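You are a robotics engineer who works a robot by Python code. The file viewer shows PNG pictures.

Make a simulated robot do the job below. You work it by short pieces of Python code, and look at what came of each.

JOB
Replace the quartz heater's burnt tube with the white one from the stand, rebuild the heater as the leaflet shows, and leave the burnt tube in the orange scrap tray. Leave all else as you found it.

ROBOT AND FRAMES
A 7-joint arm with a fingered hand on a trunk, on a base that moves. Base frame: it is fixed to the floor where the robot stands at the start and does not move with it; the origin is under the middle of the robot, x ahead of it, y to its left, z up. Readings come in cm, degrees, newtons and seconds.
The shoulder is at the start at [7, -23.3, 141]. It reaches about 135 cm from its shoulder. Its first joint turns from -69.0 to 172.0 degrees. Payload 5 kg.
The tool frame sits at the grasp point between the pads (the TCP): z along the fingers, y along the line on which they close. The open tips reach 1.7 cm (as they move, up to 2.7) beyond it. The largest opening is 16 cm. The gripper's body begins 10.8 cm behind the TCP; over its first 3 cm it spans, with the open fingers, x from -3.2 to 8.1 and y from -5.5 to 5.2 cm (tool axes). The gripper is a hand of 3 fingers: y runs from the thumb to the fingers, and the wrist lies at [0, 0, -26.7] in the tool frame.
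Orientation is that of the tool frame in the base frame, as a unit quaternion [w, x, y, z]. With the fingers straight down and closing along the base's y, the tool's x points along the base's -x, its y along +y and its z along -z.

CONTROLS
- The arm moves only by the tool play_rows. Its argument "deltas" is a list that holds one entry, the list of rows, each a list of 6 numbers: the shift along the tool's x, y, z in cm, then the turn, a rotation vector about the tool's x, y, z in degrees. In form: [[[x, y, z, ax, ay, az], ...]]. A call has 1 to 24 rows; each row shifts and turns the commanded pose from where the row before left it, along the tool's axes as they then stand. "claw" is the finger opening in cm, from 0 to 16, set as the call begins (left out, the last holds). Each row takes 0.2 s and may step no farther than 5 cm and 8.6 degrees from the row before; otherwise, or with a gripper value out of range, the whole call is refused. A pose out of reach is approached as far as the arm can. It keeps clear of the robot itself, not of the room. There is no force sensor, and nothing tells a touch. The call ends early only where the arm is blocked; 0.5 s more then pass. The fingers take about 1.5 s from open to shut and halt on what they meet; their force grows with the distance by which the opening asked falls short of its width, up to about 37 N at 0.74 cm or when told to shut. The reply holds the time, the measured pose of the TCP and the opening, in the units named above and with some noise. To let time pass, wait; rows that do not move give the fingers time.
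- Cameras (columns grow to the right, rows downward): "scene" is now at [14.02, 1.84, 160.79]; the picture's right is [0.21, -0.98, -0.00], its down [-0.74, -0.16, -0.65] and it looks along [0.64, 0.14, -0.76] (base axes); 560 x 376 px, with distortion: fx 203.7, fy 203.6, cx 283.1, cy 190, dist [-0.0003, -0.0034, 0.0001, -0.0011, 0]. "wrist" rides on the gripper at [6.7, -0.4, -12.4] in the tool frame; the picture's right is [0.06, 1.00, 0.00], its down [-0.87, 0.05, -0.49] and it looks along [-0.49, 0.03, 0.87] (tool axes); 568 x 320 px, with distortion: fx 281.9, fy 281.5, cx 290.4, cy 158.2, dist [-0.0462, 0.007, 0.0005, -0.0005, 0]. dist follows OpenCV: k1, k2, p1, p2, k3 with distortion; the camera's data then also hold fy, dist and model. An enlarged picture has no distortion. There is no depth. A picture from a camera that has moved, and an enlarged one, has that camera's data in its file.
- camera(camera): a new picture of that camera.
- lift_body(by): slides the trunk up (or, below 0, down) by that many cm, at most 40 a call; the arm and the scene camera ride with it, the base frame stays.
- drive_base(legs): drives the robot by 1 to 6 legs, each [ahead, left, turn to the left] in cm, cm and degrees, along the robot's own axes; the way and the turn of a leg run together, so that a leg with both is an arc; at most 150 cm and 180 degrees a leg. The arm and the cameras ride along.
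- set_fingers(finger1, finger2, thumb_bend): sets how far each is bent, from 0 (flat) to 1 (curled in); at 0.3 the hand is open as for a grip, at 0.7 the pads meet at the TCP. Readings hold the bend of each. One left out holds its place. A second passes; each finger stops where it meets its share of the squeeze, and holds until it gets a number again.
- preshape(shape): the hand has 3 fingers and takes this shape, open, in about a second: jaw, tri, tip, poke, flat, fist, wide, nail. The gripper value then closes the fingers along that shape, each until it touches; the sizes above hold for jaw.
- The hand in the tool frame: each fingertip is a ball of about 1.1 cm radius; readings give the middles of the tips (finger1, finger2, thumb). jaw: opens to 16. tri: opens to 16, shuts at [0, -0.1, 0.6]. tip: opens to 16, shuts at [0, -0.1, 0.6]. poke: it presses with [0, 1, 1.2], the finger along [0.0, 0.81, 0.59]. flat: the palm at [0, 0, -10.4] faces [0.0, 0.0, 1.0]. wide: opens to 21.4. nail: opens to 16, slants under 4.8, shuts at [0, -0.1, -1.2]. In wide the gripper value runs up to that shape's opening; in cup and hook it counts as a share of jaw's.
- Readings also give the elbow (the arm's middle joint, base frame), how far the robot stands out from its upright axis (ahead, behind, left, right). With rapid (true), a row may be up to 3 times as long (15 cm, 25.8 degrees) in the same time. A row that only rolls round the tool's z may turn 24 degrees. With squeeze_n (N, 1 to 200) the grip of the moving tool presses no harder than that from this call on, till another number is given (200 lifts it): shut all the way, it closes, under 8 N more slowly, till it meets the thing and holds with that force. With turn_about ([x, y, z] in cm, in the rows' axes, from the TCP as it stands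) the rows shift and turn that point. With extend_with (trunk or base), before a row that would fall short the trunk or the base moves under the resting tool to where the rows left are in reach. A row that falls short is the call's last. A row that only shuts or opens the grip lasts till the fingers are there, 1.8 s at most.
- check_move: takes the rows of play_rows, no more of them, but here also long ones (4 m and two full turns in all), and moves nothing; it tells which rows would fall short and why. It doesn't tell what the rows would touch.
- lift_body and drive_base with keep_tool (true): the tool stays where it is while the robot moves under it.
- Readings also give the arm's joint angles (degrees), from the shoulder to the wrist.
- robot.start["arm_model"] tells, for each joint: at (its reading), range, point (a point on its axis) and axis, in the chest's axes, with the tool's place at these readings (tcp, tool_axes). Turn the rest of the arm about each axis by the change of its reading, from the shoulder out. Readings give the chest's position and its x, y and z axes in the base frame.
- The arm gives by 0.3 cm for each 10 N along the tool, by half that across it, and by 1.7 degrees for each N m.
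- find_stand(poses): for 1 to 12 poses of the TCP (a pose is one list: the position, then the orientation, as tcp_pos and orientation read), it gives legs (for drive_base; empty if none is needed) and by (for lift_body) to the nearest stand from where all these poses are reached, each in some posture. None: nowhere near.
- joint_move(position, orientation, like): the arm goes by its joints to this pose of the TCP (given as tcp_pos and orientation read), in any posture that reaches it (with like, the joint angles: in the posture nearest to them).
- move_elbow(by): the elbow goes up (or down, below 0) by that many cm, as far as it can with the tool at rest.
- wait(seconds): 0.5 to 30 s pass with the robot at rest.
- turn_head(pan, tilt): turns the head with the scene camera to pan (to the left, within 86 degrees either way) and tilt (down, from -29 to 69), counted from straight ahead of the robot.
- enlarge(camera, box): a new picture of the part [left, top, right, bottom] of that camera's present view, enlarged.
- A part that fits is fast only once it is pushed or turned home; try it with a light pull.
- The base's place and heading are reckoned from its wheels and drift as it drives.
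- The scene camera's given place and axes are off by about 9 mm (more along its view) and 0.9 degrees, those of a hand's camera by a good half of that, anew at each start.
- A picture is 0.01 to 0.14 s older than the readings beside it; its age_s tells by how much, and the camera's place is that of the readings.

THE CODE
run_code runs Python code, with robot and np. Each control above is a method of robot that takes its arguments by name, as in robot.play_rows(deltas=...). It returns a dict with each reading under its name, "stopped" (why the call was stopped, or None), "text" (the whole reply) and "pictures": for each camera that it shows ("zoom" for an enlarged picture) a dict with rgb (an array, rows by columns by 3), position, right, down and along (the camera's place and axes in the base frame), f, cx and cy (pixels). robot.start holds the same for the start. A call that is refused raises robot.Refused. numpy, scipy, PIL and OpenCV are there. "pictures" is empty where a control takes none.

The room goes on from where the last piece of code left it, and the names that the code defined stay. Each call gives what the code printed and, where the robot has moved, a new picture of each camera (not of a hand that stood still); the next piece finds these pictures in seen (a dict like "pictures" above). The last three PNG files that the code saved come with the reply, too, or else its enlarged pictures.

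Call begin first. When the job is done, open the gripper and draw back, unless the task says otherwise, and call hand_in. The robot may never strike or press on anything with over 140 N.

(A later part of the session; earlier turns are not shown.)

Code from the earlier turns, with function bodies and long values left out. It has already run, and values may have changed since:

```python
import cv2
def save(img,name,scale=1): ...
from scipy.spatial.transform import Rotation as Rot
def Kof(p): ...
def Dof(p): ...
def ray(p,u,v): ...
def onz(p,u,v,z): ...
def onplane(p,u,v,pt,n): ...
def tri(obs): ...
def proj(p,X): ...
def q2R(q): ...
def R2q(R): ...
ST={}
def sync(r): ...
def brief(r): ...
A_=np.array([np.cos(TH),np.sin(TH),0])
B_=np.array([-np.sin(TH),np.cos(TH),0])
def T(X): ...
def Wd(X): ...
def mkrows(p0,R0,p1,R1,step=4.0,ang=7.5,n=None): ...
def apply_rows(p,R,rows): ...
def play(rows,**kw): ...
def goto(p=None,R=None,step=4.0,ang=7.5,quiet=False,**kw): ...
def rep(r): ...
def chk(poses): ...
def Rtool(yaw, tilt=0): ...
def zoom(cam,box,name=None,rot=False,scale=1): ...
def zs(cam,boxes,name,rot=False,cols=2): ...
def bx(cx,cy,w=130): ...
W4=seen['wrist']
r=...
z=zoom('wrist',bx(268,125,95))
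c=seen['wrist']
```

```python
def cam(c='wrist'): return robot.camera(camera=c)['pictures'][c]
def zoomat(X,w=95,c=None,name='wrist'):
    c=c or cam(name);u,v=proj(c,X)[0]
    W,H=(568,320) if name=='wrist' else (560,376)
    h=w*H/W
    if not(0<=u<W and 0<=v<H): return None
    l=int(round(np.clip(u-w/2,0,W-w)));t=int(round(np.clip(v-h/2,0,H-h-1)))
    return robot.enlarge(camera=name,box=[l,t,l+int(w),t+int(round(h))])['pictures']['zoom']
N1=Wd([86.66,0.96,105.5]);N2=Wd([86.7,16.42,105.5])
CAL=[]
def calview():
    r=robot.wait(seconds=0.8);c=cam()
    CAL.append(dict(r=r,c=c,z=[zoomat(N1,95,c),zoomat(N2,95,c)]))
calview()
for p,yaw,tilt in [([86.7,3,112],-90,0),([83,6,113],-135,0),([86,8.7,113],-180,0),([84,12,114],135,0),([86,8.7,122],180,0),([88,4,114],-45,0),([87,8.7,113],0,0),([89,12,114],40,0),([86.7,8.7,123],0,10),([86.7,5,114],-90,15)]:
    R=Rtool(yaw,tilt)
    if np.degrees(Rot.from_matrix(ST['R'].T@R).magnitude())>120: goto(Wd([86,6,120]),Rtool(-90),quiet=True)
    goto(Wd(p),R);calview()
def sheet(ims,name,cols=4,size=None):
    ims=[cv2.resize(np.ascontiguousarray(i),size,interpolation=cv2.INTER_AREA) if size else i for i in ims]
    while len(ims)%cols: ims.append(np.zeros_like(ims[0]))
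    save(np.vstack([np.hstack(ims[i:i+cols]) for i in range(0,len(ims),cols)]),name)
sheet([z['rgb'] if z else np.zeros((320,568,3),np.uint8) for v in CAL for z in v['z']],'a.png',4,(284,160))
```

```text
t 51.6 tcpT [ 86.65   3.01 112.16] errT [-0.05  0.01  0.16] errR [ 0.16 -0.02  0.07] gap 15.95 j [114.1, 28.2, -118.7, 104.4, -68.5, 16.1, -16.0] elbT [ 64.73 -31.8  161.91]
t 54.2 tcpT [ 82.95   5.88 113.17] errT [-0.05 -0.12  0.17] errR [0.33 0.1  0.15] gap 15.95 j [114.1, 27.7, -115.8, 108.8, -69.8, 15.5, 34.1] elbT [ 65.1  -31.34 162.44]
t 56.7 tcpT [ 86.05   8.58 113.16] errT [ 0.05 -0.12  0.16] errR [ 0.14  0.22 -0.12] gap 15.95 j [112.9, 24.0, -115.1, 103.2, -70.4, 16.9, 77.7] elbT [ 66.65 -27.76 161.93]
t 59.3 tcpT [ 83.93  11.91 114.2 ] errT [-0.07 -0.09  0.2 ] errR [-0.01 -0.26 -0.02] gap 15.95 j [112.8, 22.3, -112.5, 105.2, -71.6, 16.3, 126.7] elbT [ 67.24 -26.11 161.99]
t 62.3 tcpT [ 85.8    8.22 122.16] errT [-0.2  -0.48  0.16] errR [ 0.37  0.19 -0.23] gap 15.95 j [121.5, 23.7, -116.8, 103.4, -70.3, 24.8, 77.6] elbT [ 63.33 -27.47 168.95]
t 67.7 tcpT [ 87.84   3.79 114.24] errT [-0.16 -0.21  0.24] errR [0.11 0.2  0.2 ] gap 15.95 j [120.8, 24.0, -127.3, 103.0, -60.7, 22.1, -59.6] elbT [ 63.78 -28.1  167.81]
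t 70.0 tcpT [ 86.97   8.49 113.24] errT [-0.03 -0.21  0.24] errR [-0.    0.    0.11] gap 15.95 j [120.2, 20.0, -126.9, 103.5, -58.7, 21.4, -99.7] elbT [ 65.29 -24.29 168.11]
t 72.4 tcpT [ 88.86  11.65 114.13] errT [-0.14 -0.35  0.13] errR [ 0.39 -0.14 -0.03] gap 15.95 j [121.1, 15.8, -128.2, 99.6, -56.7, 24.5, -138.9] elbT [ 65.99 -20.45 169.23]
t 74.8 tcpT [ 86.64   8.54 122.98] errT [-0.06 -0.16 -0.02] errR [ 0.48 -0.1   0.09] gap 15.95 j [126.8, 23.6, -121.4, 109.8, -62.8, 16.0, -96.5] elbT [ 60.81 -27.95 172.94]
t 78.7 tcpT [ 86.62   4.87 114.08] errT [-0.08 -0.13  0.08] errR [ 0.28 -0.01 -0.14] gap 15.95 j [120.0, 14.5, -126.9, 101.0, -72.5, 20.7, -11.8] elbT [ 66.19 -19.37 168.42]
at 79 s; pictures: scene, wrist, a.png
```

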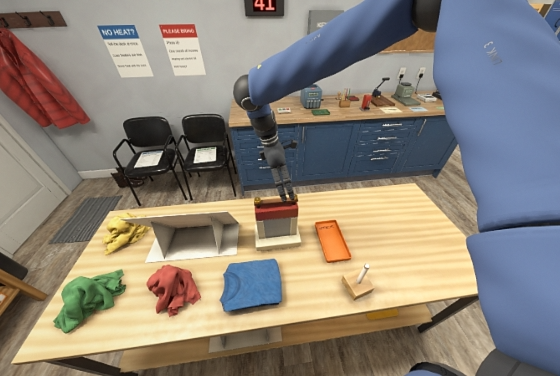

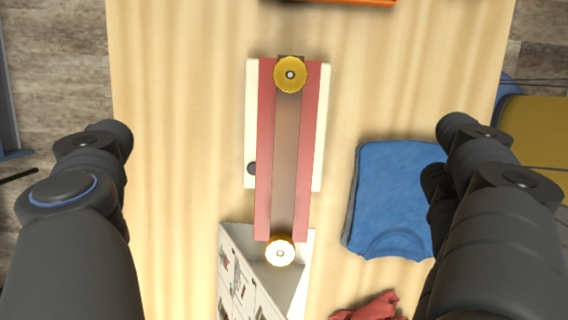

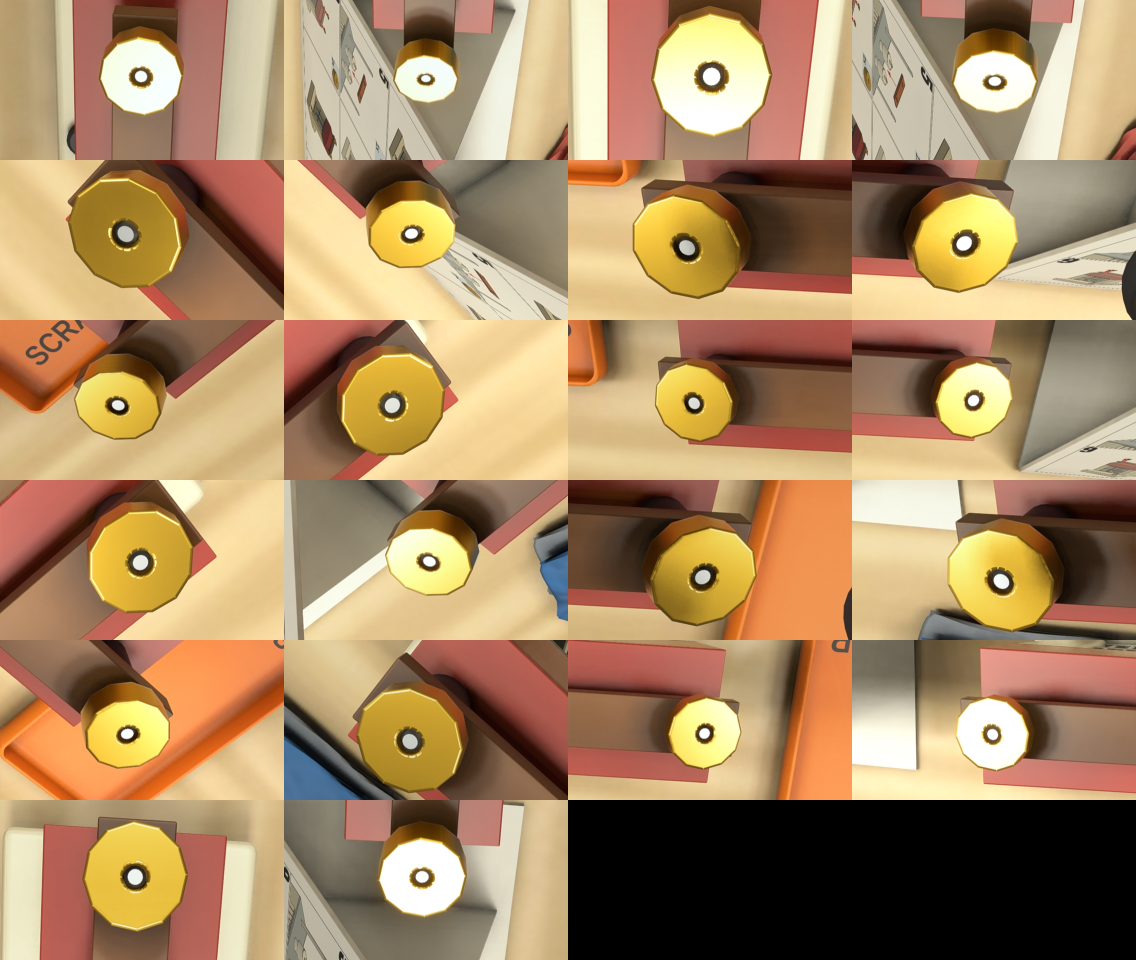

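```python
from scipy.optimize import least_squares
from scipy import ndimage as ndi
guess=[(141,76),(426,78),(711,76),(994,81),(125,233),(411,233),(687,247),(964,243),(118,405),(392,405),(694,403),(973,400),(140,562),(429,561),(703,577),(1001,581),(127,733),(410,741),(704,733),(992,734),(135,876),(422,877)]
OBS=[];k=0
for v in CAL:
    for j,z in enumerate(v['z']):
        gx,gy=guess[k];k+=1;gx=(gx%284)*2;gy=(gy%160)*2
        g=z['rgb'][...,2].astype(float)
        m=g>0.6*g[gy,gx]
        lab,_=ndi.label(m);cy,cx=ndi.center_of_mass(lab==lab[gy,gx]);n=(lab==lab[gy,gx]).sum()
        OBS.append((v['c'],z,j,cx,cy,n))
print([(round(o[3]),round(o[4]),int(o[5])) for o in OBS])
def Cm(p): 
    M=np.stack([p['right'],p['down'],p['along']],1);U,_,Vt=np.linalg.svd(M);return U@Vt
def res(x):
    dR=Rot.from_rotvec(x[3:6]).as_matrix();out=[]
    for c,z,j,u,v,n in OBS:
        C=Cm(z);o=z['position']+C@x[:3];X=x[6+3*j:9+3*j]
        q=(C@dR).T@(X-o)
        out+=[(q[0]/q[2]-(u-z['cx'])/z['f'])*q[2],(q[1]/q[2]-(v-z['cy'])/z['f'])*q[2]]
    return np.array(out)
s=least_squares(res,np.r_[np.zeros(6),N1,N2])
print(s.x[:3],np.degrees(s.x[3:6]),T(s.x[6:9]),T(s.x[9:]),np.std(s.fun));print(s.fun.reshape(-1,4))
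print(np.sqrt(np.diag(np.linalg.inv(s.jac.T@s.jac)))*np.std(s.fun)*np.r_[1,1,1,57,57,57,np.ones(6)])
```

```text
[(282, 152, 435), (283, 156, 207), (287, 152, 968), (285, 162, 359), (251, 147, 821), (254, 146, 408), (238, 174, 726), (224, 166, 697), (236, 169, 399), (216, 170, 713), (252, 166, 408), (243, 160, 385), (280, 164, 722), (290, 162, 395), (269, 193, 679), (298, 202, 716), (254, 187, 396), (252, 202, 724), (273, 186, 352), (281, 188, 372), (270, 153, 752), (276, 153, 474)]
[ 0.41 -0.17 -0.35] [ 0.13 -0.05  0.2 ] [ 86.41   0.56 105.42] [ 86.44  16.23 105.41] 0.06817291889400555
[[-0.07 -0.   -0.06 -0.01]
 [-0.14 -0.02 -0.13 -0.1 ]
 [-0.    0.    0.05  0.02]
 [-0.02 -0.13  0.08 -0.13]
 [ 0.09  0.    0.06  0.04]
 [-0.06 -0.   -0.02  0.02]
 [ 0.04  0.1   0.02  0.09]
 [-0.08  0.03 -0.13  0.02]
 [ 0.08 -0.02  0.12  0.06]
 [ 0.05  0.03  0.03  0.03]
 [ 0.05  0.03  0.05 -0.06]]
[0.11 0.14 0.21 0.19 0.24 0.25 0.04 0.04 0.2  0.05 0.05 0.19]
at 79 s; pictures: none, as the robot has not moved
```

```python
HE=s.x[:6].copy()
def fix(p):
    if p.get('fixed'): return p
    C=Cm(p);q=dict(p);q['position']=p['position']+C@HE[:3];C=C@Rot.from_rotvec(HE[3:]).as_matrix()
    q['right'],q['down'],q['along']=C.T;q['fixed']=True;return q
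N1=s.x[6:9].copy();N2=s.x[9:12].copy()
goto(Wd([80,-35,112]),Rtool(-90))
ims=[];Z6=[[0,0,0,0,0,0]]
for sh in ['jaw','tri','tip','nail']:
    robot.preshape(shape=sh)
    for g in (4,1.5):
        r=play(Z6*5,claw=g);print(sh,g,r['finger_gap'],r['fingertips'],r['bend'])
        c=fix(cam());im=c['rgb'].copy()
        P=np.array(r['tcp_pos']);R=q2R(r['orientation'])
        for t in r['fingertips']+[[0,0,0]]:
            X=P+R@np.array(t);u,v=proj(c,X)[0];d=(X-c['position'])@c['along']
            cv2.circle(im,(int(round(u)),int(round(v))),int(round(1.1*282/d)) if any(t) else 2,(0,255,0),1)
        ims.append(im)
sheet(ims,'a.png',2)
```

```text
t 82.2 tcpT [ 79.75 -35.05 111.77] errT [-0.25 -0.05 -0.23] errR [ 0.09  0.07 -0.09] gap 15.95 j [126.5, 60.2, -134.2, 107.3, -73.9, 12.8, -47.7] elbT [ 43.48 -55.51 158.86]
jaw 4 3.88 [[1.51, 2.96, 0.7], [-1.53, 2.98, 0.66], [0.07, -3.06, 0.49]] [0.6, 0.6, 0.6]
jaw 1.5 1.46 [[1.5, 1.78, 0.59], [-1.54, 1.77, 0.57], [0.01, -1.9, 0.48]] [0.66, 0.66, 0.66]
tri 4 3.94 [[1.5, 2.95, 0.73], [-1.5, 3.0, 0.69], [0.02, -3.18, 0.47]] [0.6, 0.6, 0.6]
tri 1.5 1.43 [[1.49, 1.77, 0.61], [-1.51, 1.88, 0.58], [-0.02, -1.93, 0.47]] [0.66, 0.66, 0.66]
tip 4 3.97 [[1.48, 3.12, 0.75], [-1.53, 3.09, 0.68], [-0.01, -3.19, 0.44]] [0.6, 0.6, 0.6]
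tip 1.5 1.49 [[1.5, 1.66, 0.57], [-1.52, 1.74, 0.58], [-0.02, -1.91, 0.51]] [0.67, 0.67, 0.66]
nail 4 3.98 [[1.47, 3.0, -1.2], [-1.51, 2.97, -1.24], [0.06, -3.22, -1.37]] [0.65, 0.65, 0.5]
nail 1.5 1.38 [[1.58, 1.7, -1.21], [-1.51, 1.61, -1.23], [-0.07, -1.86, -1.3]] [0.72, 0.72, 0.57]
at 107 s; pictures: scene, wrist, a.png
```

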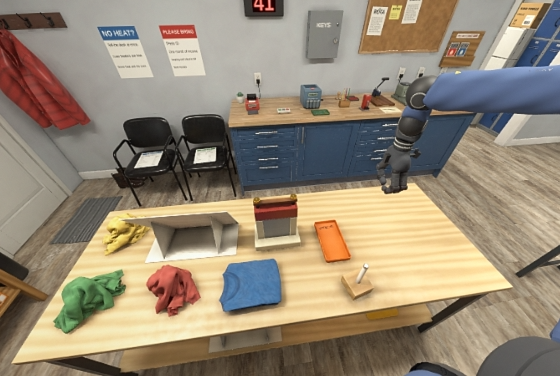

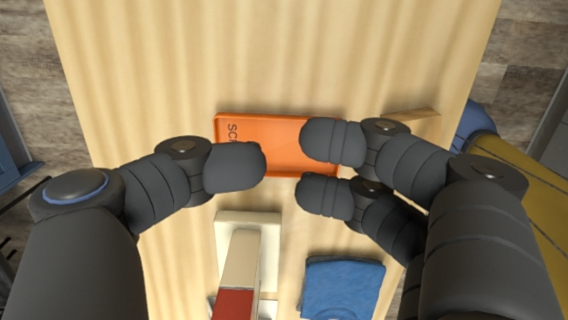

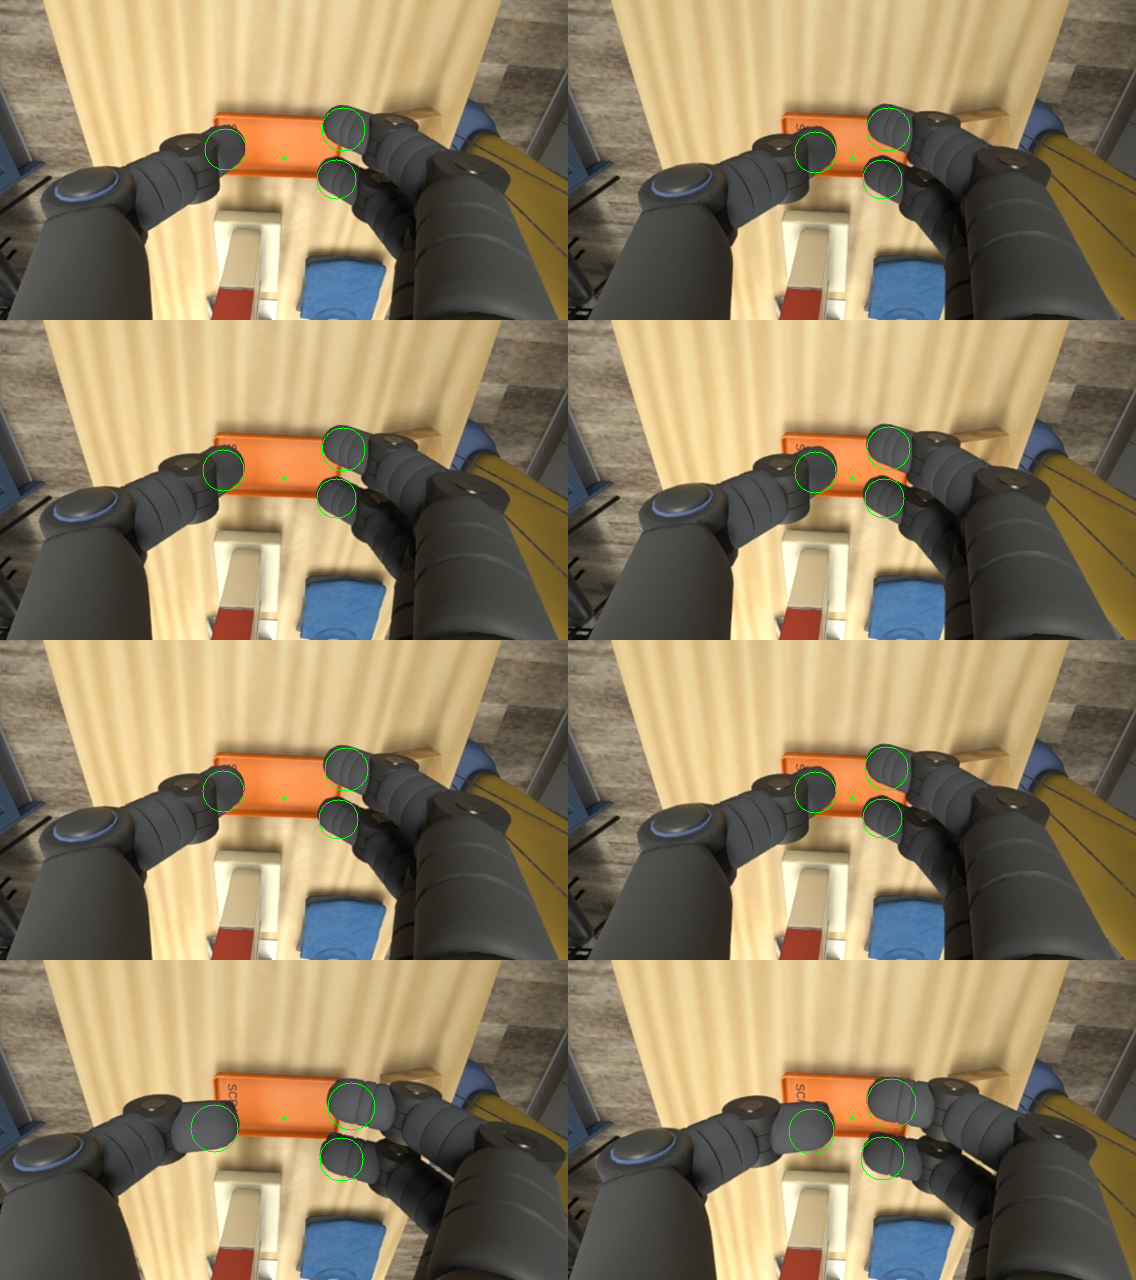

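```python
robot.preshape(shape='jaw')
goto(Wd([70,-25,112]),Rtool(-180),claw=3)
robot.wait(seconds=1)
c=cam('scene');z=zoomat(ST['p']+[0,0,5],95,c,'scene');save(z['rgb'],'a.png',1.5)
goto(Wd([70,8.4,107]),Rtool(-180,-35),claw=16)
robot.wait(seconds=1)
c=cam();SV=[fix(zoomat(N1-[0,0,3],170,c)),fix(zoomat(N2-[0,0,3],170,c))];SVc=fix(c)
sheet([z['rgb'] for z in SV],'b.png',2)
```

```text
t 110.6 tcpT [ 69.72 -25.22 111.92] errT [-0.28 -0.22 -0.08] errR [ 0.01  0.11 -0.12] gap 2.8 j [125.0, 62.4, -127.3, 125.6, -76.7, 9.2, 59.3] elbT [ 42.2  -56.78 157.49]
t 114.6 tcpT [ 69.99   8.64 107.09] errT [-0.01  0.24  0.09] errR [ 0.27  0.21 -0.16] gap 16.0 j [110.8, 16.0, -121.8, 141.6, -77.9, -36.2, 125.9] elbT [ 69.4  -20.12 160.62]
at 116 s; pictures: scene, wrist, a.png, b.png
```

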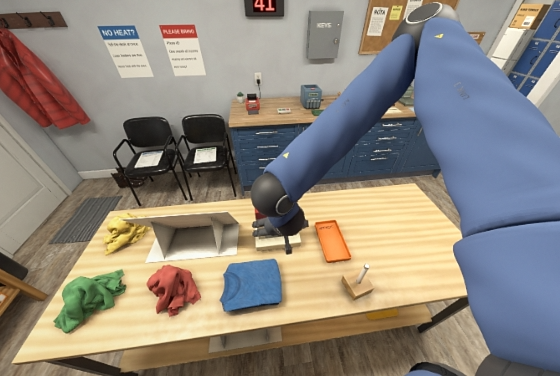

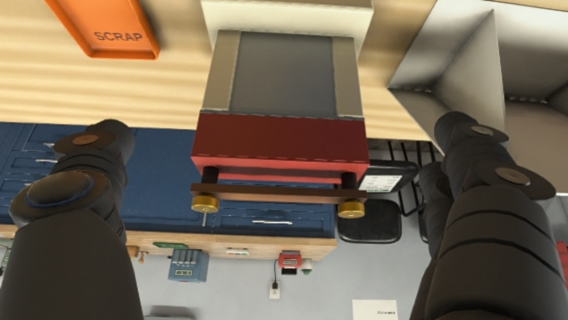

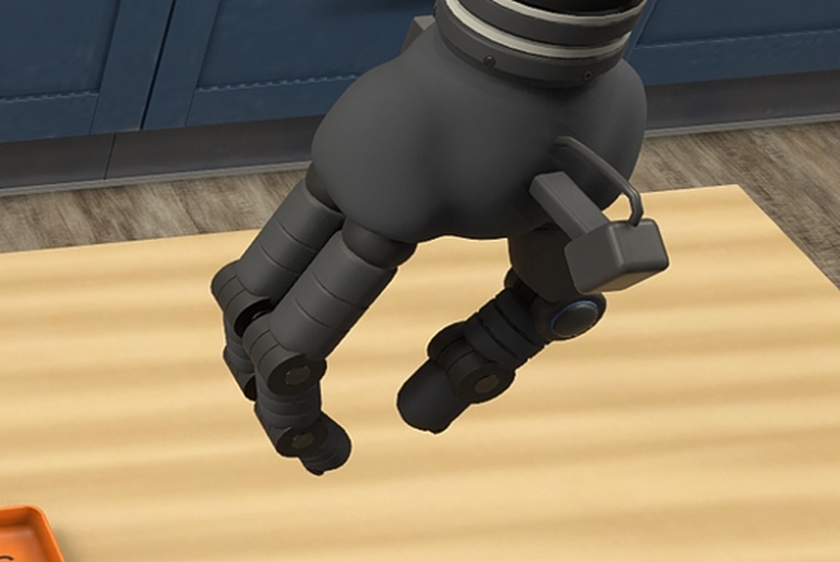

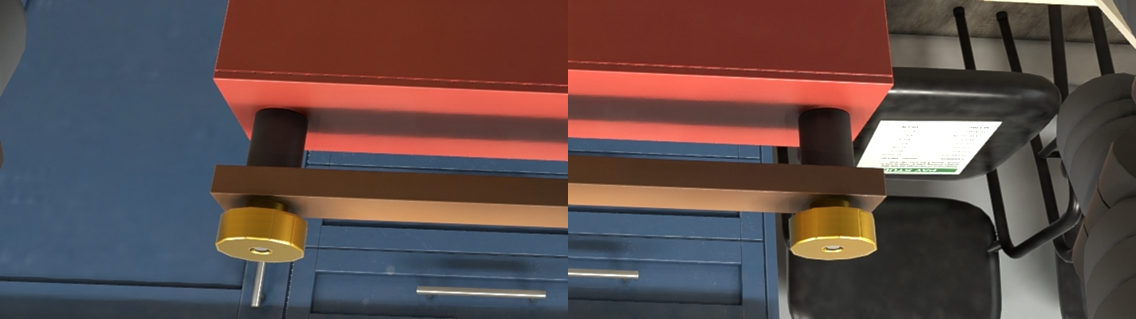

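```python
z10=fix(CAL[10]['z'][0]);z10b=fix(CAL[10]['z'][1])
# top view (tilt 15) pixel coordinates, read from the sheet (x2)
print('hood near corner',T(tri([(SV[0],215,77),(z10,227*2,(836-800)*2)])[0]))
print('handle near top corner',T(tri([(SV[0],211,192),(z10,176*2,(825-800)*2)])[0]))
a0=86.42
def ona(p,u,v,a): return T(onplane(p,u,v,Wd([a,0,0]),A_))
def onb(p,u,v,b): return T(onplane(p,u,v,Wd([0,b,0]),B_))
def onzT(p,u,v,z): return T(onz(p,u,v,z))
z1=fix(zoomat(N1-[0,0,2],95));z2=fix(zoomat(N2-[0,0,2],95))
sheet([z1['rgb'],z2['rgb'],z10['rgb'],z10b['rgb']],'a.png',2)
save(SVc['rgb'],'b.png',2)
```

```text
hood near corner [ 83.51  -1.1  100.66]
handle near top corner [ 85.33  -1.08 103.87]
at 116 s; pictures: a.png, b.png
```

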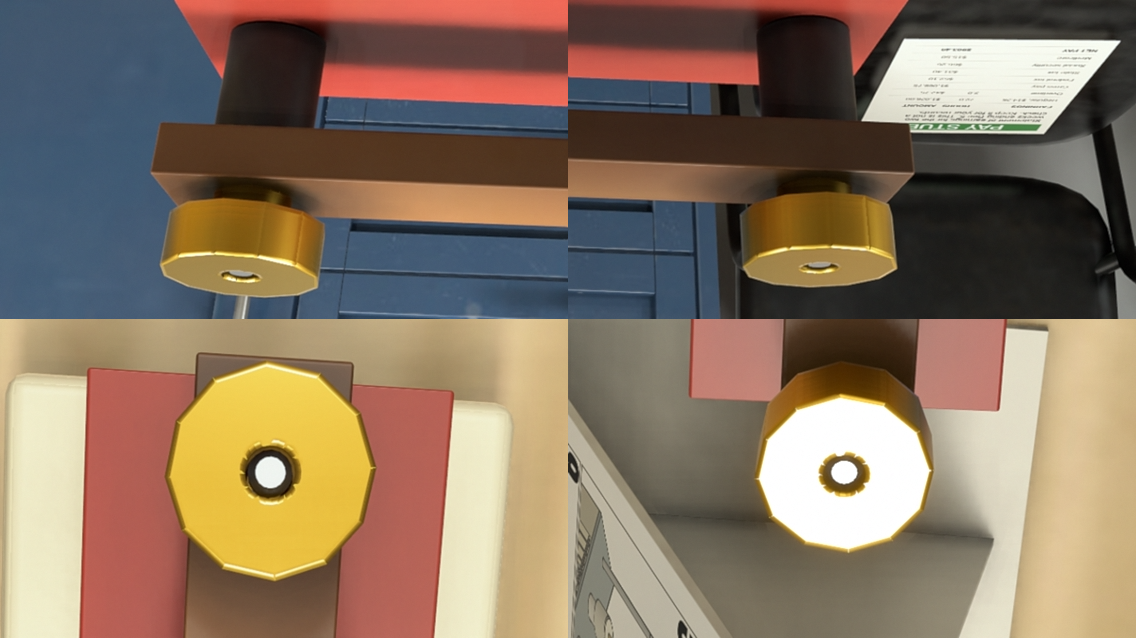

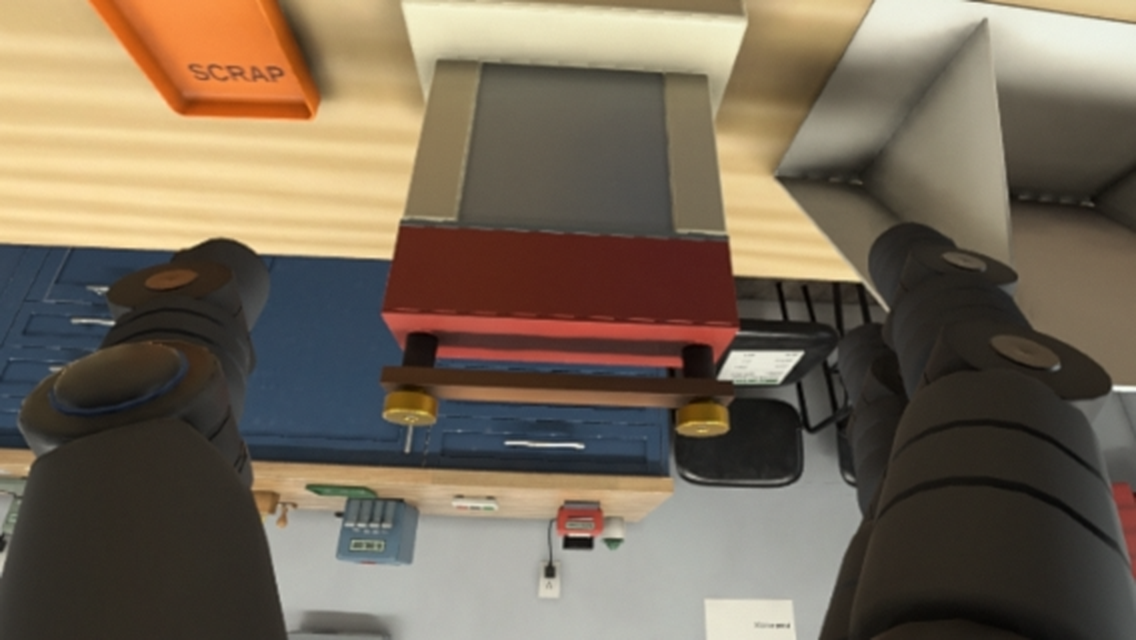

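```python
print('handle near top/bottom',ona(z1,152,172,85.33),ona(z1,160,123,85.33), ona(z2,914-568,172,85.33))
print('nut top centre',ona(z1,240,275,a0),ona(z2,819-568,267,a0))
print('nut top L,R',ona(z1,161,267,a0),ona(z1,318,282,a0))
print('nut bottom L,R',ona(z1,170,213,a0),ona(z1,325,226,a0))
print('collar L,R',ona(z1,216,186,a0),ona(z1,290,194,a0))
print('spacer bottom L,R',ona(z1,231,32,a0),ona(z1,326,40,a0))
print('hood bottom',ona(SVc,400/2,225/2,83.5),ona(SVc,728/2,241/2,83.5),'top',ona(SVc,382/2,314/2,83.5),ona(SVc,739/2,329/2,83.5))
print('post bottom',ona(SVc,436/2,60/2,83.5),ona(SVc,707/2,75/2,83.5))
print('hood top corners',onzT(z10,88,368-319,100.66),onzT(z10,453,391-319,100.66),onzT(z10b,691-568,397-319,100.66),onzT(z10b,999-568,411-319,100.66))
print('handle corners',onzT(z10,197,353-319,103.87),onzT(z10,353,363-319,103.87))
print('nut corners',onzT(z10,166,473-319,105.6),onzT(z10,375,467-319,105.6),onzT(z10,267,362-319,105.6),onzT(z10,275,580-319,105.6))
print('hole',onzT(z10,245,471-319,105.5),onzT(z10,296,471-319,105.5))
```

```text
handle near top/bottom [ 85.33  -1.21 103.88] [ 85.33  -1.24 102.94] [ 85.33  17.58 103.86]
nut top centre [ 86.42   0.34 105.39] [ 86.42  15.99 105.39]
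nut top L,R [ 86.42  -1.09 105.3 ] [ 86.42   1.75 105.46]
nut bottom L,R [ 86.42  -1.11 104.28] [ 86.42   1.74 104.41]
collar L,R [ 86.42  -0.36 103.73] [ 86.42   1.01 103.83]
spacer bottom L,R [ 86.42  -0.59 100.62] [ 86.42   1.24 100.71]
hood bottom [83.5  -1.17 95.16] [83.5  17.46 95.19] top [ 83.5   -1.15 100.76] [ 83.5   17.55 100.73]
post bottom [83.5  -1.11 81.64] [83.5  17.28 81.66]
hood top corners [ 89.36  -1.04 100.66] [ 83.55  -1.03 100.66] [ 89.38  17.96 100.66] [ 83.56  17.98 100.66]
handle corners [ 87.55  -1.05 103.87] [ 85.36  -1.04 103.87]
nut corners [ 87.83   0.64 105.6 ] [ 85.08   0.41 105.6 ] [ 86.58  -0.82 105.6 ] [ 86.31   1.93 105.6 ]
hole [ 86.79   0.55 105.5 ] [ 86.11   0.51 105.5 ]
at 116 s; pictures: none, as the robot has not moved
```

```python
def meas():
    r=robot.wait(seconds=0.5);ST['r']=r
    return np.array(r['tcp_pos']),q2R(r['orientation']),r
# tool pose from the (finer) camera data
c=CAL[0]['c'];rr=CAL[0]['r']
Rs=[q2R(v['r']['orientation']).T@Cm(v['c']) for v in CAL];R_tc=Rot.from_matrix(np.array(Rs)).mean().as_matrix()
p_tc=np.mean([q2R(v['r']['orientation']).T@(v['c']['position']-v['r']['tcp_pos']) for v in CAL],0)
print(R_tc,p_tc)
def toolpose(c):
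    assert not c.get('fixed')
    R=Cm(c)@R_tc.T;return c['position']-R@p_tc,R
def finddot(z,X,rad=0.17):
    u,v=proj(z,X)[0];d=(X-z['position'])@z['along'];rp=rad*z['f']/d
    g=cv2.GaussianBlur(z['rgb'][...,2].astype(float),(0,0),1.0);best=None
    for th in (150,120,90):
        lab,n=ndi.label(g>th)
        for i,sl in enumerate(ndi.find_objects(lab)):
            m=lab[sl]==i+1;a=m.sum()
            if not(0.45<a/(np.pi*rp*rp)<1.7) or a<0.62*m.size: continue
            cy,cx=ndi.center_of_mass(m);cx+=sl[1].start;cy+=sl[0].start;e=np.hypot(cx-u,cy-v)
            if e<5*rp and(best is None or e<best[0]): best=(e,cx,cy)
        if best: return best[1:]
    return None
goto(Wd([80,4,112]),Rtool(-180),claw=4)
off=np.array([0,0.2,0])
def over(X,yaw,z,off=off):
    R=Rtool(yaw);p=np.array([X[0],X[1],z])-R@off;return p,R
goto(*over(N1,-255,108.5))
def roll(deg,dz=0,off=off,step=15,**kw):
    n=max(1,int(np.ceil(abs(deg)/step)));a=-deg/n;rows=[]
    Rz=Rot.from_euler('z',a,degrees=True).as_matrix()
    if abs(a)<=8.5 or not np.any(off):
        d=off-Rz@off
        return play([[float(d[0]),float(d[1]),-dz/n,0,0,a]]*n,**kw)
    raise ValueError
ims=[];LOG=[]
for k in range(6):
    if k: roll(60,step=7.5)
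    p,R,r=meas();c=cam();z=fix(zoomat(N1,95,fix(c)));d=finddot(z,N1);P,R=toolpose(c)
    if d:
        X=onz(z,*d,N1[2]);print(-255+60*k,'rodT',T(X),'in tool',R.T@(X-P),'errT',T(P-ST['p']),r['joint angles'])
    ims.append(z['rgb']);LOG.append((c,z,d))
sheet(ims,'a.png',2)
```

```text
[[ 0.06 -0.87 -0.49]
 [ 1.    0.05  0.03]
 [ 0.   -0.49  0.87]] [  6.63  -0.38 -12.36]
t 117.7 tcpT [ 79.95   3.82 112.18] errT [-0.05 -0.18  0.18] errR [ 0.46 -0.05  0.22] gap 4.52 j [115.7, 30.0, -118.3, 114.0, -67.4, 14.1, 81.4] elbT [ 63.61 -33.3  163.22]
t 120.2 tcpT [ 86.24   0.34 108.65] errT [ 0.03 -0.18  0.15] errR [ 0.24  0.09 -0.01] gap 4.01 j [108.7, 31.9, -115.1, 104.8, -71.4, 11.3, 146.4] elbT [ 64.95 -34.84 157.05]
-255 rodT [ 86.36   0.66 105.42] in tool [0.19 0.11 3.22] errT [ 0.09 -0.08  0.14] [108.7, 31.9, -115.1, 104.9, -71.4, 11.2, 146.3]
-135 rodT [ 86.49   0.65 105.42] in tool [-0.07  0.36  3.26] errT [ 0.16 -0.1   0.17] [114.7, 29.0, -124.7, 105.1, -63.0, 15.1, 28.3]
-75 rodT [ 86.51   0.63 105.42] in tool [-0.14  0.33  3.3 ] errT [ 0.26 -0.05  0.21] [115.8, 28.3, -126.1, 105.1, -61.7, 15.7, -31.2]
-15 rodT [ 86.43   0.56 105.42] in tool [-0.07  0.11  3.24] errT [ 0.07 -0.12  0.16] [115.2, 28.4, -125.2, 105.3, -62.7, 15.2, -91.1]
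45 rodT [ 86.41   0.71 105.42] in tool [0.08 0.11 3.23] errT [0.03 0.   0.14] [116.8, 27.7, -127.8, 105.8, -60.0, 16.2, -150.1]
at 134 s; pictures: scene, wrist, a.png
```

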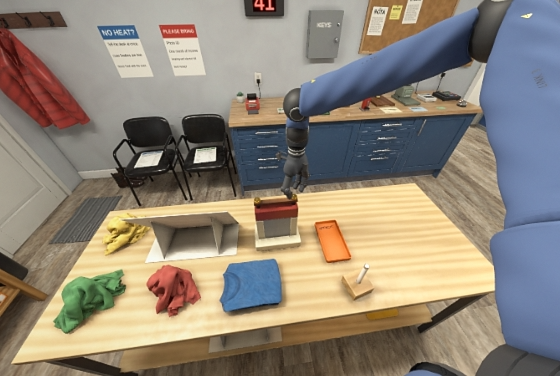

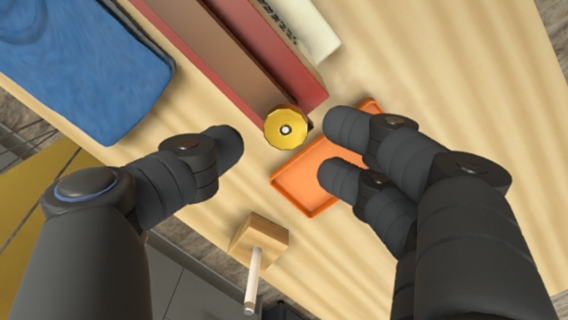

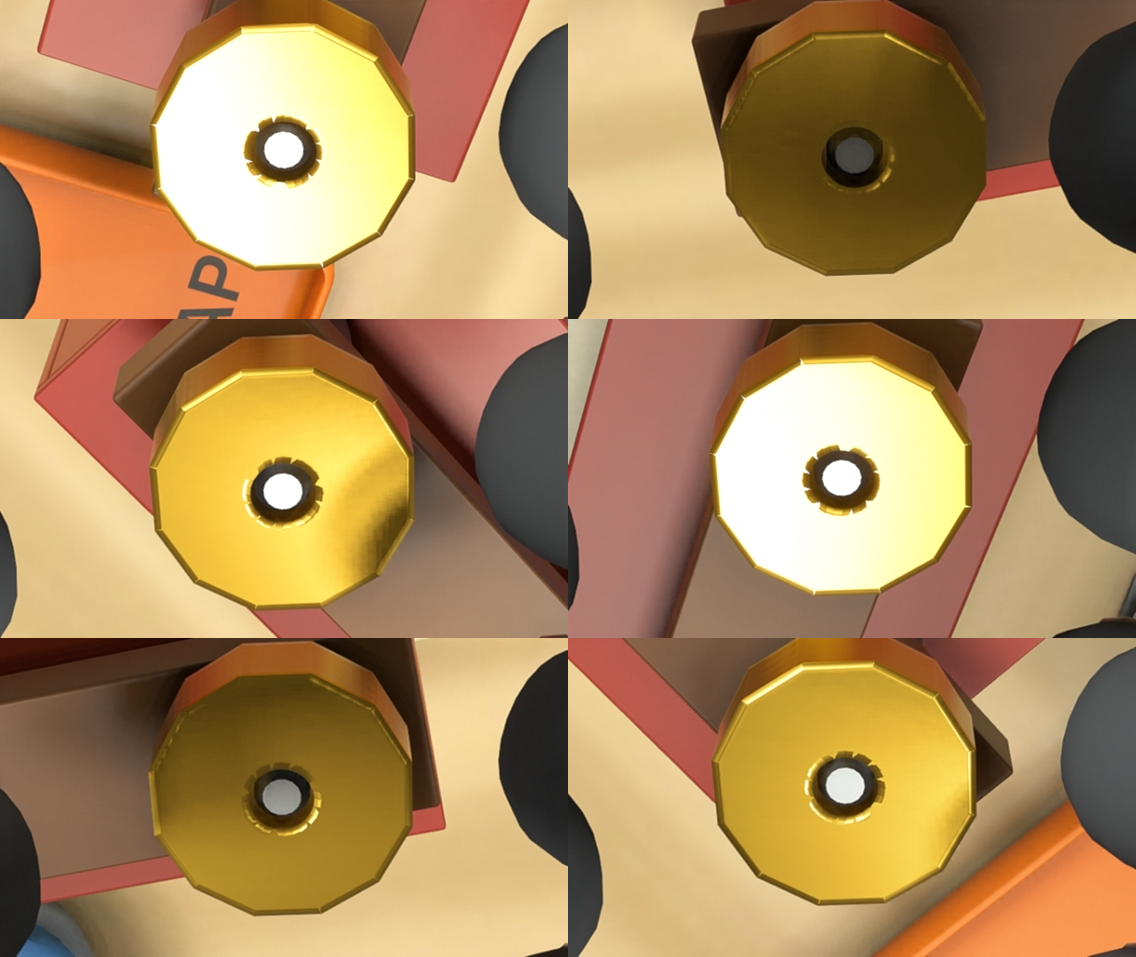

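```python
roll(-135,step=7.5)
def rodnow(X):
    c=cam();z=fix(zoomat(X,95,fix(c)));d=finddot(z,X);P,R=toolpose(c)
    return (onz(z,*d,X[2]) if d else None),P,R
def p3(x): return np.array2string(np.asarray(x),precision=3,floatmode='fixed')
for dv in [(0,0,0),(0.05,0,0),(0.05,0,0),(0.05,0,0),(-0.05,0,0),(-0.05,0,0),(-0.05,0,0),(0,0.05,0),(0,0.05,0),(0,0.05,0),(0,-0.05,0),(0,-0.05,0),(0,-0.05,0),(0,0,0),(0,0,0)]:
    goto(ST['p']+Wd(dv),quiet=True);robot.wait(seconds=0.5)
    X,P,R=rodnow(N1);print(dv,'P',p3(T(P)),'rod',p3(T(X)) if X is not None else None,'rel',p3(T(P-X)) if X is not None else None,p3(T(np.degrees(Rot.from_matrix(R@ST['R'].T).as_rotvec()))))
```

```text
(0, 0, 0) P [ 86.765   0.332 108.672] rod [ 86.463   0.503 105.416] rel [ 0.302 -0.171  3.256] [ 0.220 -0.030  0.058]
(0.05, 0, 0) P [ 86.699   0.280 108.696] rod [ 86.323   0.473 105.416] rel [ 0.376 -0.193  3.280] [ 0.259 -0.019  0.139]
(0.05, 0, 0) P [ 86.780   0.308 108.713] rod [ 86.327   0.500 105.416] rel [ 0.452 -0.191  3.297] [ 0.063 -0.075  0.032]
(0.05, 0, 0) P [ 86.856   0.277 108.607] rod [ 86.333   0.420 105.416] rel [ 0.523 -0.144  3.191] [0.089 0.031 0.171]
(-0.05, 0, 0) P [ 86.892   0.452 108.721] rod [ 86.431   0.672 105.416] rel [ 0.461 -0.220  3.305] [0.300 0.022 0.036]
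(-0.05, 0, 0) P [ 86.696   0.305 108.584] rod [ 86.346   0.440 105.416] rel [ 0.349 -0.135  3.168] [ 0.156 -0.064  0.070]
(-0.05, 0, 0) P [ 86.705   0.302 108.584] rod [ 86.353   0.436 105.416] rel [ 0.352 -0.134  3.168] [ 0.154 -0.063  0.070]
(0, 0.05, 0) P [ 86.802   0.600 108.595] rod [ 86.491   0.610 105.416] rel [ 0.311 -0.010  3.179] [0.244 0.043 0.117]
(0, 0.05, 0) P [ 86.792   0.602 108.595] rod [ 86.484   0.612 105.416] rel [ 0.309 -0.010  3.179] [0.243 0.044 0.111]
(0, 0.05, 0) P [ 86.680   0.504 108.676] rod [ 86.320   0.472 105.416] rel [0.360 0.032 3.260] [0.249 0.098 0.081]
(0, -0.05, 0) P [ 86.694   0.521 108.579] rod [ 86.405   0.545 105.416] rel [ 0.289 -0.024  3.163] [0.191 0.021 0.154]
(0, -0.05, 0) P [ 86.692   0.511 108.579] rod [ 86.406   0.540 105.416] rel [ 0.286 -0.028  3.163] [0.193 0.021 0.154]
(0, -0.05, 0) P [ 86.721   0.369 108.585] rod [ 86.388   0.464 105.416] rel [ 0.332 -0.095  3.169] [ 0.160 -0.034  0.101]
(0, 0, 0) P [ 86.730   0.367 108.585] rod [ 86.393   0.462 105.416] rel [ 0.337 -0.095  3.169] [ 0.161 -0.033  0.099]
(0, 0, 0) P [ 86.730   0.367 108.585] rod [ 86.394   0.462 105.416] rel [ 0.337 -0.095  3.169] [ 0.161 -0.033  0.099]
at 154 s; pictures: scene, wrist, 240_zoom.png, 244_zoom.png, 248_zoom.png
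```

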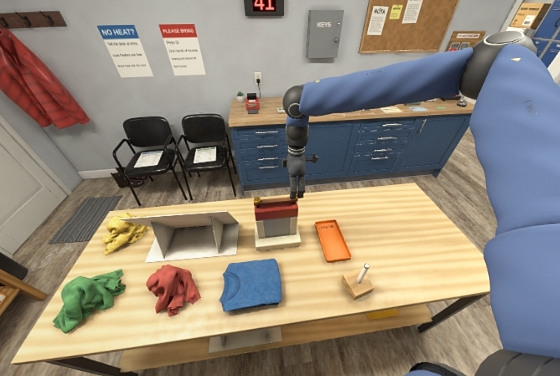

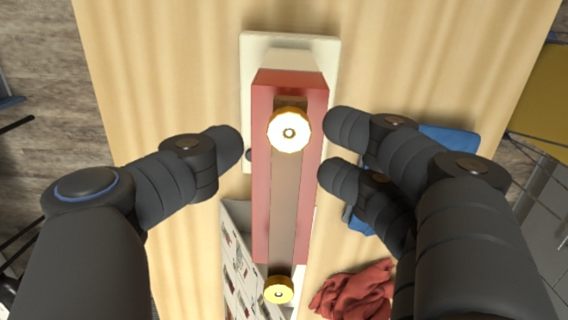

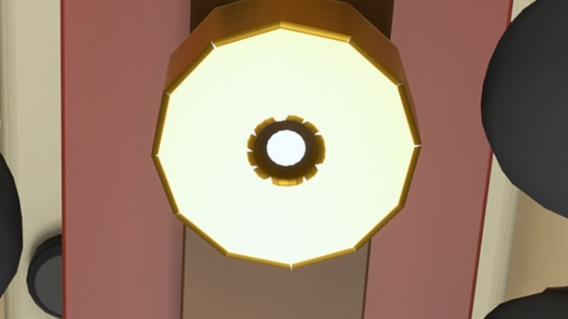

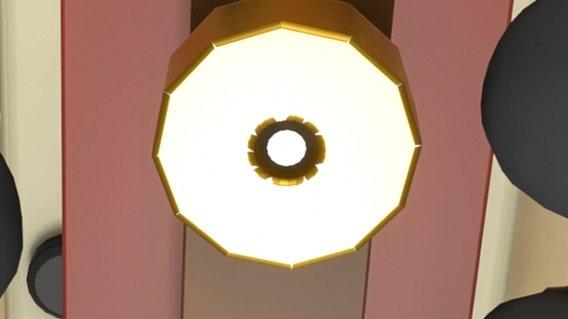

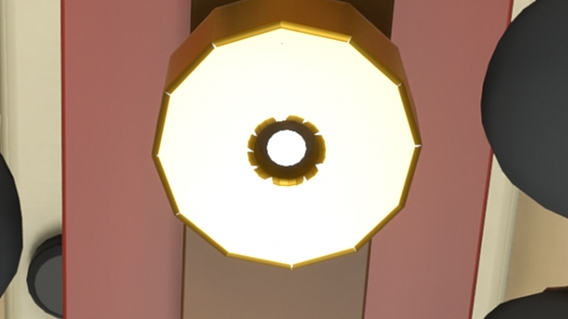

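```python
ST['p']=ST['p']+Wd([0.12,-0.13,0.14]);ST['R']=Rot.from_rotvec(np.radians(Wd([0.19,0,0.1]))).as_matrix()@ST['R']
N1=Wd([86.41,0.56,105.41]);N2=Wd([86.44,16.23,105.41])
def yawnow():
    x=T(ST['R'][:,0]);y=np.degrees(np.arctan2(x[1],x[0]));return y-360 if y>75 else y
def rollto(yaw,**kw): return roll(yaw-yawnow(),step=7.5,**kw)
goto(*over(N1,-90,108.5),claw=3.6)
rollto(-255)
goto(*over(N1,-255,105.8),step=1)
robot.wait(seconds=0.5)
a=cam();X,P,R=rodnow(N1);print('rod in tool',R.T@(X-P))
r=play(Z6*2,claw=0,squeeze_n=15);r=robot.wait(seconds=1);rep(r);print(r['fingertips'])
b=cam();X,P,R=rodnow(N1);print('rod in tool',R.T@(X-P),T(X))
z=zoomat(N1,170,fix(b))
sheet([a['rgb'],b['rgb']],'a.png',2);save(z['rgb'],'b.png')
```

```text
t 154.2 tcpT [ 86.61   0.53 108.49] errT [ 0.   -0.03 -0.01] errR [ 0.16 -0.02  0.16] gap 3.39 j [107.9, 31.8, -113.8, 104.1, -72.6, 11.0, -19.1] elbT [ 65.27 -34.61 156.42]
t 160.2 tcpT [ 86.05   0.41 105.8 ] errT [-0.16 -0.1  -0.  ] errR [ 0.24  0.25 -0.17] gap 3.61 j [105.5, 32.2, -113.7, 104.4, -72.1, 8.9, 146.2] elbT [ 65.5  -35.19 154.39]
rod in tool [0.13 0.29 0.4 ]
t 163.2 tcpT [ 85.85   0.4  106.02] errT [-0.37 -0.1   0.22] errR [-0.17  0.16 -0.17] gap 0.78 j [105.7, 32.0, -113.7, 104.4, -72.3, 8.9, 146.3] elbT [ 65.6  -34.74 154.59]
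[[1.57, 1.76, 0.46], [-1.52, -0.37, -0.09], [-0.02, -1.16, 0.32]]
rod in tool [0.07 0.86 0.49] [ 86.83   0.75 105.41]
at 163 s; pictures: scene, wrist, a.png, b.png
```

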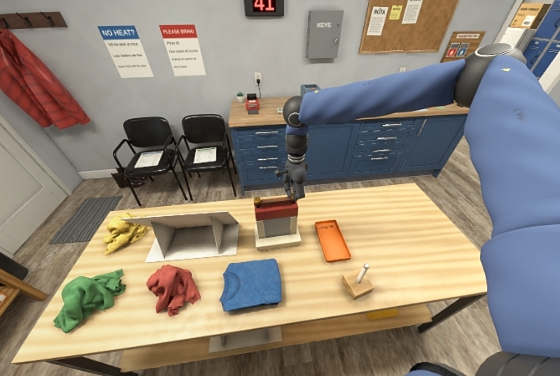

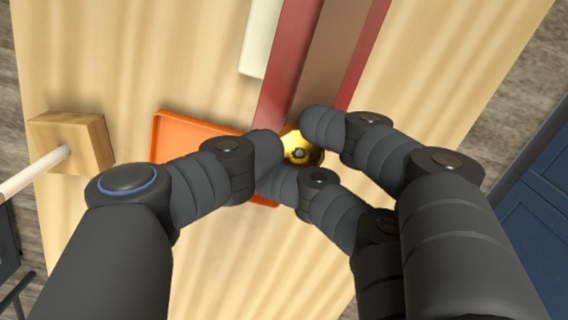

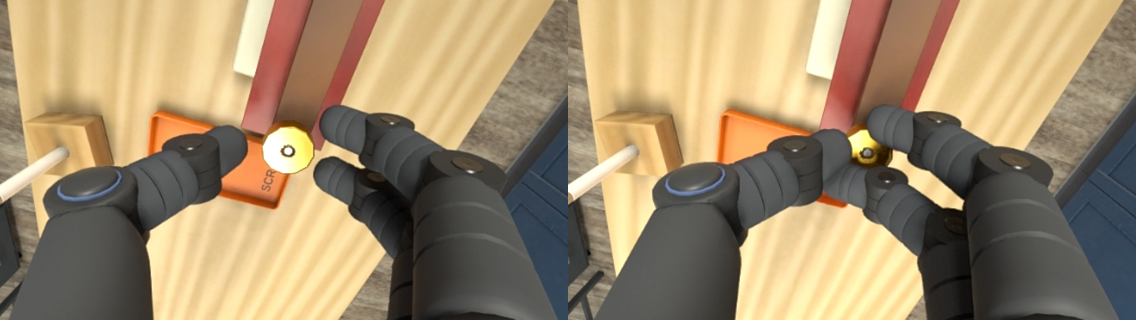

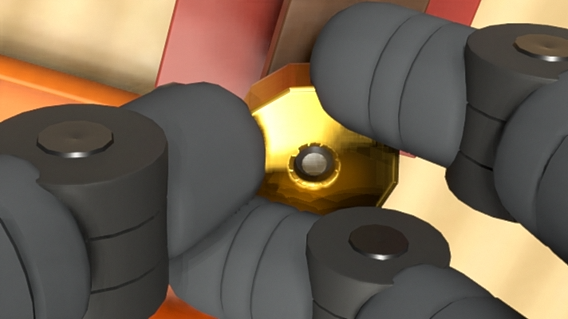

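```python
r=play(Z6*3,claw=4);rep(r);print(r['fingertips'])
a=cam();X,P,R=rodnow(N1);print('rod in tool',R.T@(X-P),T(X))
goto(*over(N1,-255,108.5),step=1)
rollto(-90)
for i in range(3):
    goto(ST['p']+[0,0,0.3],quiet=True);robot.wait(seconds=0.5)
    X,P,R=rodnow(N1);X2,P,R=rodnow(N2);print(T(X),T(X2) if X2 is not None else None,T(P-ST['p']))
c=fix(cam());zs('wrist',[bx(225,150,95),bx(345,130,95),bx(335,175,95),bx(290,150,190)],'a.png')
```

```text
t 165.2 tcpT [ 85.76   0.36 106.33] errT [-0.45 -0.15  0.53] errR [ 0.   -0.16  1.32] gap 3.64 j [106.6, 31.8, -114.7, 104.6, -71.4, 9.4, 145.0] elbT [ 65.64 -34.59 155.21]
[[1.44, 3.24, 0.77], [-1.48, 0.97, -0.2], [0.0, -3.23, 0.59]]
Traceback (most recent call last):
  File "code24", line 3, in <module>
    a=cam();X,P,R=rodnow(N1);print('rod in tool',R.T@(X-P),T(X))
                                                      ~^~
TypeError: unsupported operand type(s) for -: 'NoneType' and 'float'
at 167 s; pictures: scene, wrist, 267_zoom.png
```

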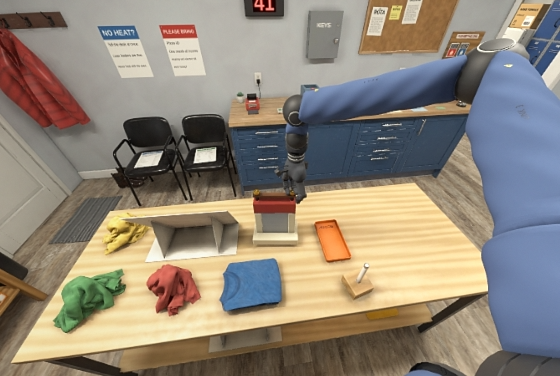

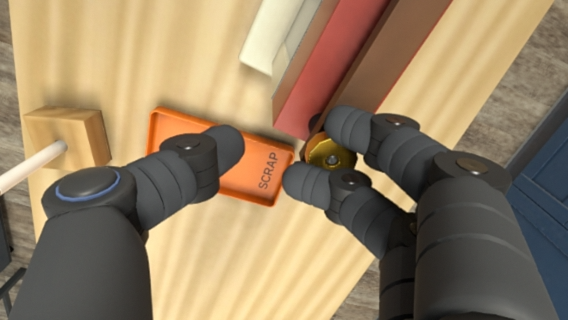

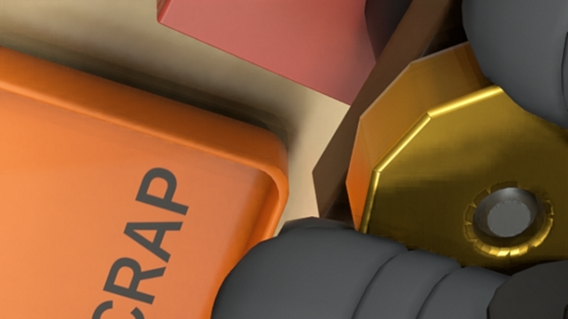

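```python
c=cam();P,R=toolpose(c);cf=fix(c)
for zz in (105.4,105.9,106.3):
    X=onz(cf,332,160,zz);print(zz,T(X),R.T@(X-P))
s_=cam('scene');z=zoomat(Wd([86,6,92]),130,s_,'scene');save(z['rgb'],'a.png',1.8)
z=zoomat(Wd([87,2,105]),60,s_,'scene');save(z['rgb'],'b.png',1.8)
save(c['rgb'],'c.png',2)
r=robot.wait(seconds=0.5);print(r['text'])
```

```text
105.4 [ 88.75   0.85 105.4 ] [-0.6   2.76  0.96]
105.9 [ 88.57   1.09 105.9 ] [-0.32  2.66  0.46]
106.3 [ 88.43   1.28 106.3 ] [-0.09  2.58  0.06]
time: 173.3
tcp_pos: [83.67, 19.43, 106.43]
orientation: [0.005, 0.506, 0.863, 0.001]
finger_gap: 3.65
shape: jaw
bend: [0.6, 0.71, 0.61]
fingertips: [[1.5, 3.02, 0.69], [-1.52, 1.23, 0.05], [0.0, -3.23, 0.59]]
joint angles: [106.7, 31.7, -114.7, 104.8, -71.5, 9.0, 145.3]
elbow: [71.71, -19.27, 155.25]
trunk travel left (down, up): [-81.9, 12.1]
robot x, y, heading: [6.69, 17.02, 12.9]
stands out: [83.0, 28.0, 28.0, 59.6]
chest position: [7.34, 16.64, 142.65]
chest axes: [[0.9749, 0.2228, -0.0028], [-0.2228, 0.9749, 0.0033], [0.0034, -0.0026, 1.0]]
head pan, tilt: [-8.0, 42.1]
at 174 s; pictures: scene, wrist, a.png, b.png, c.png
```

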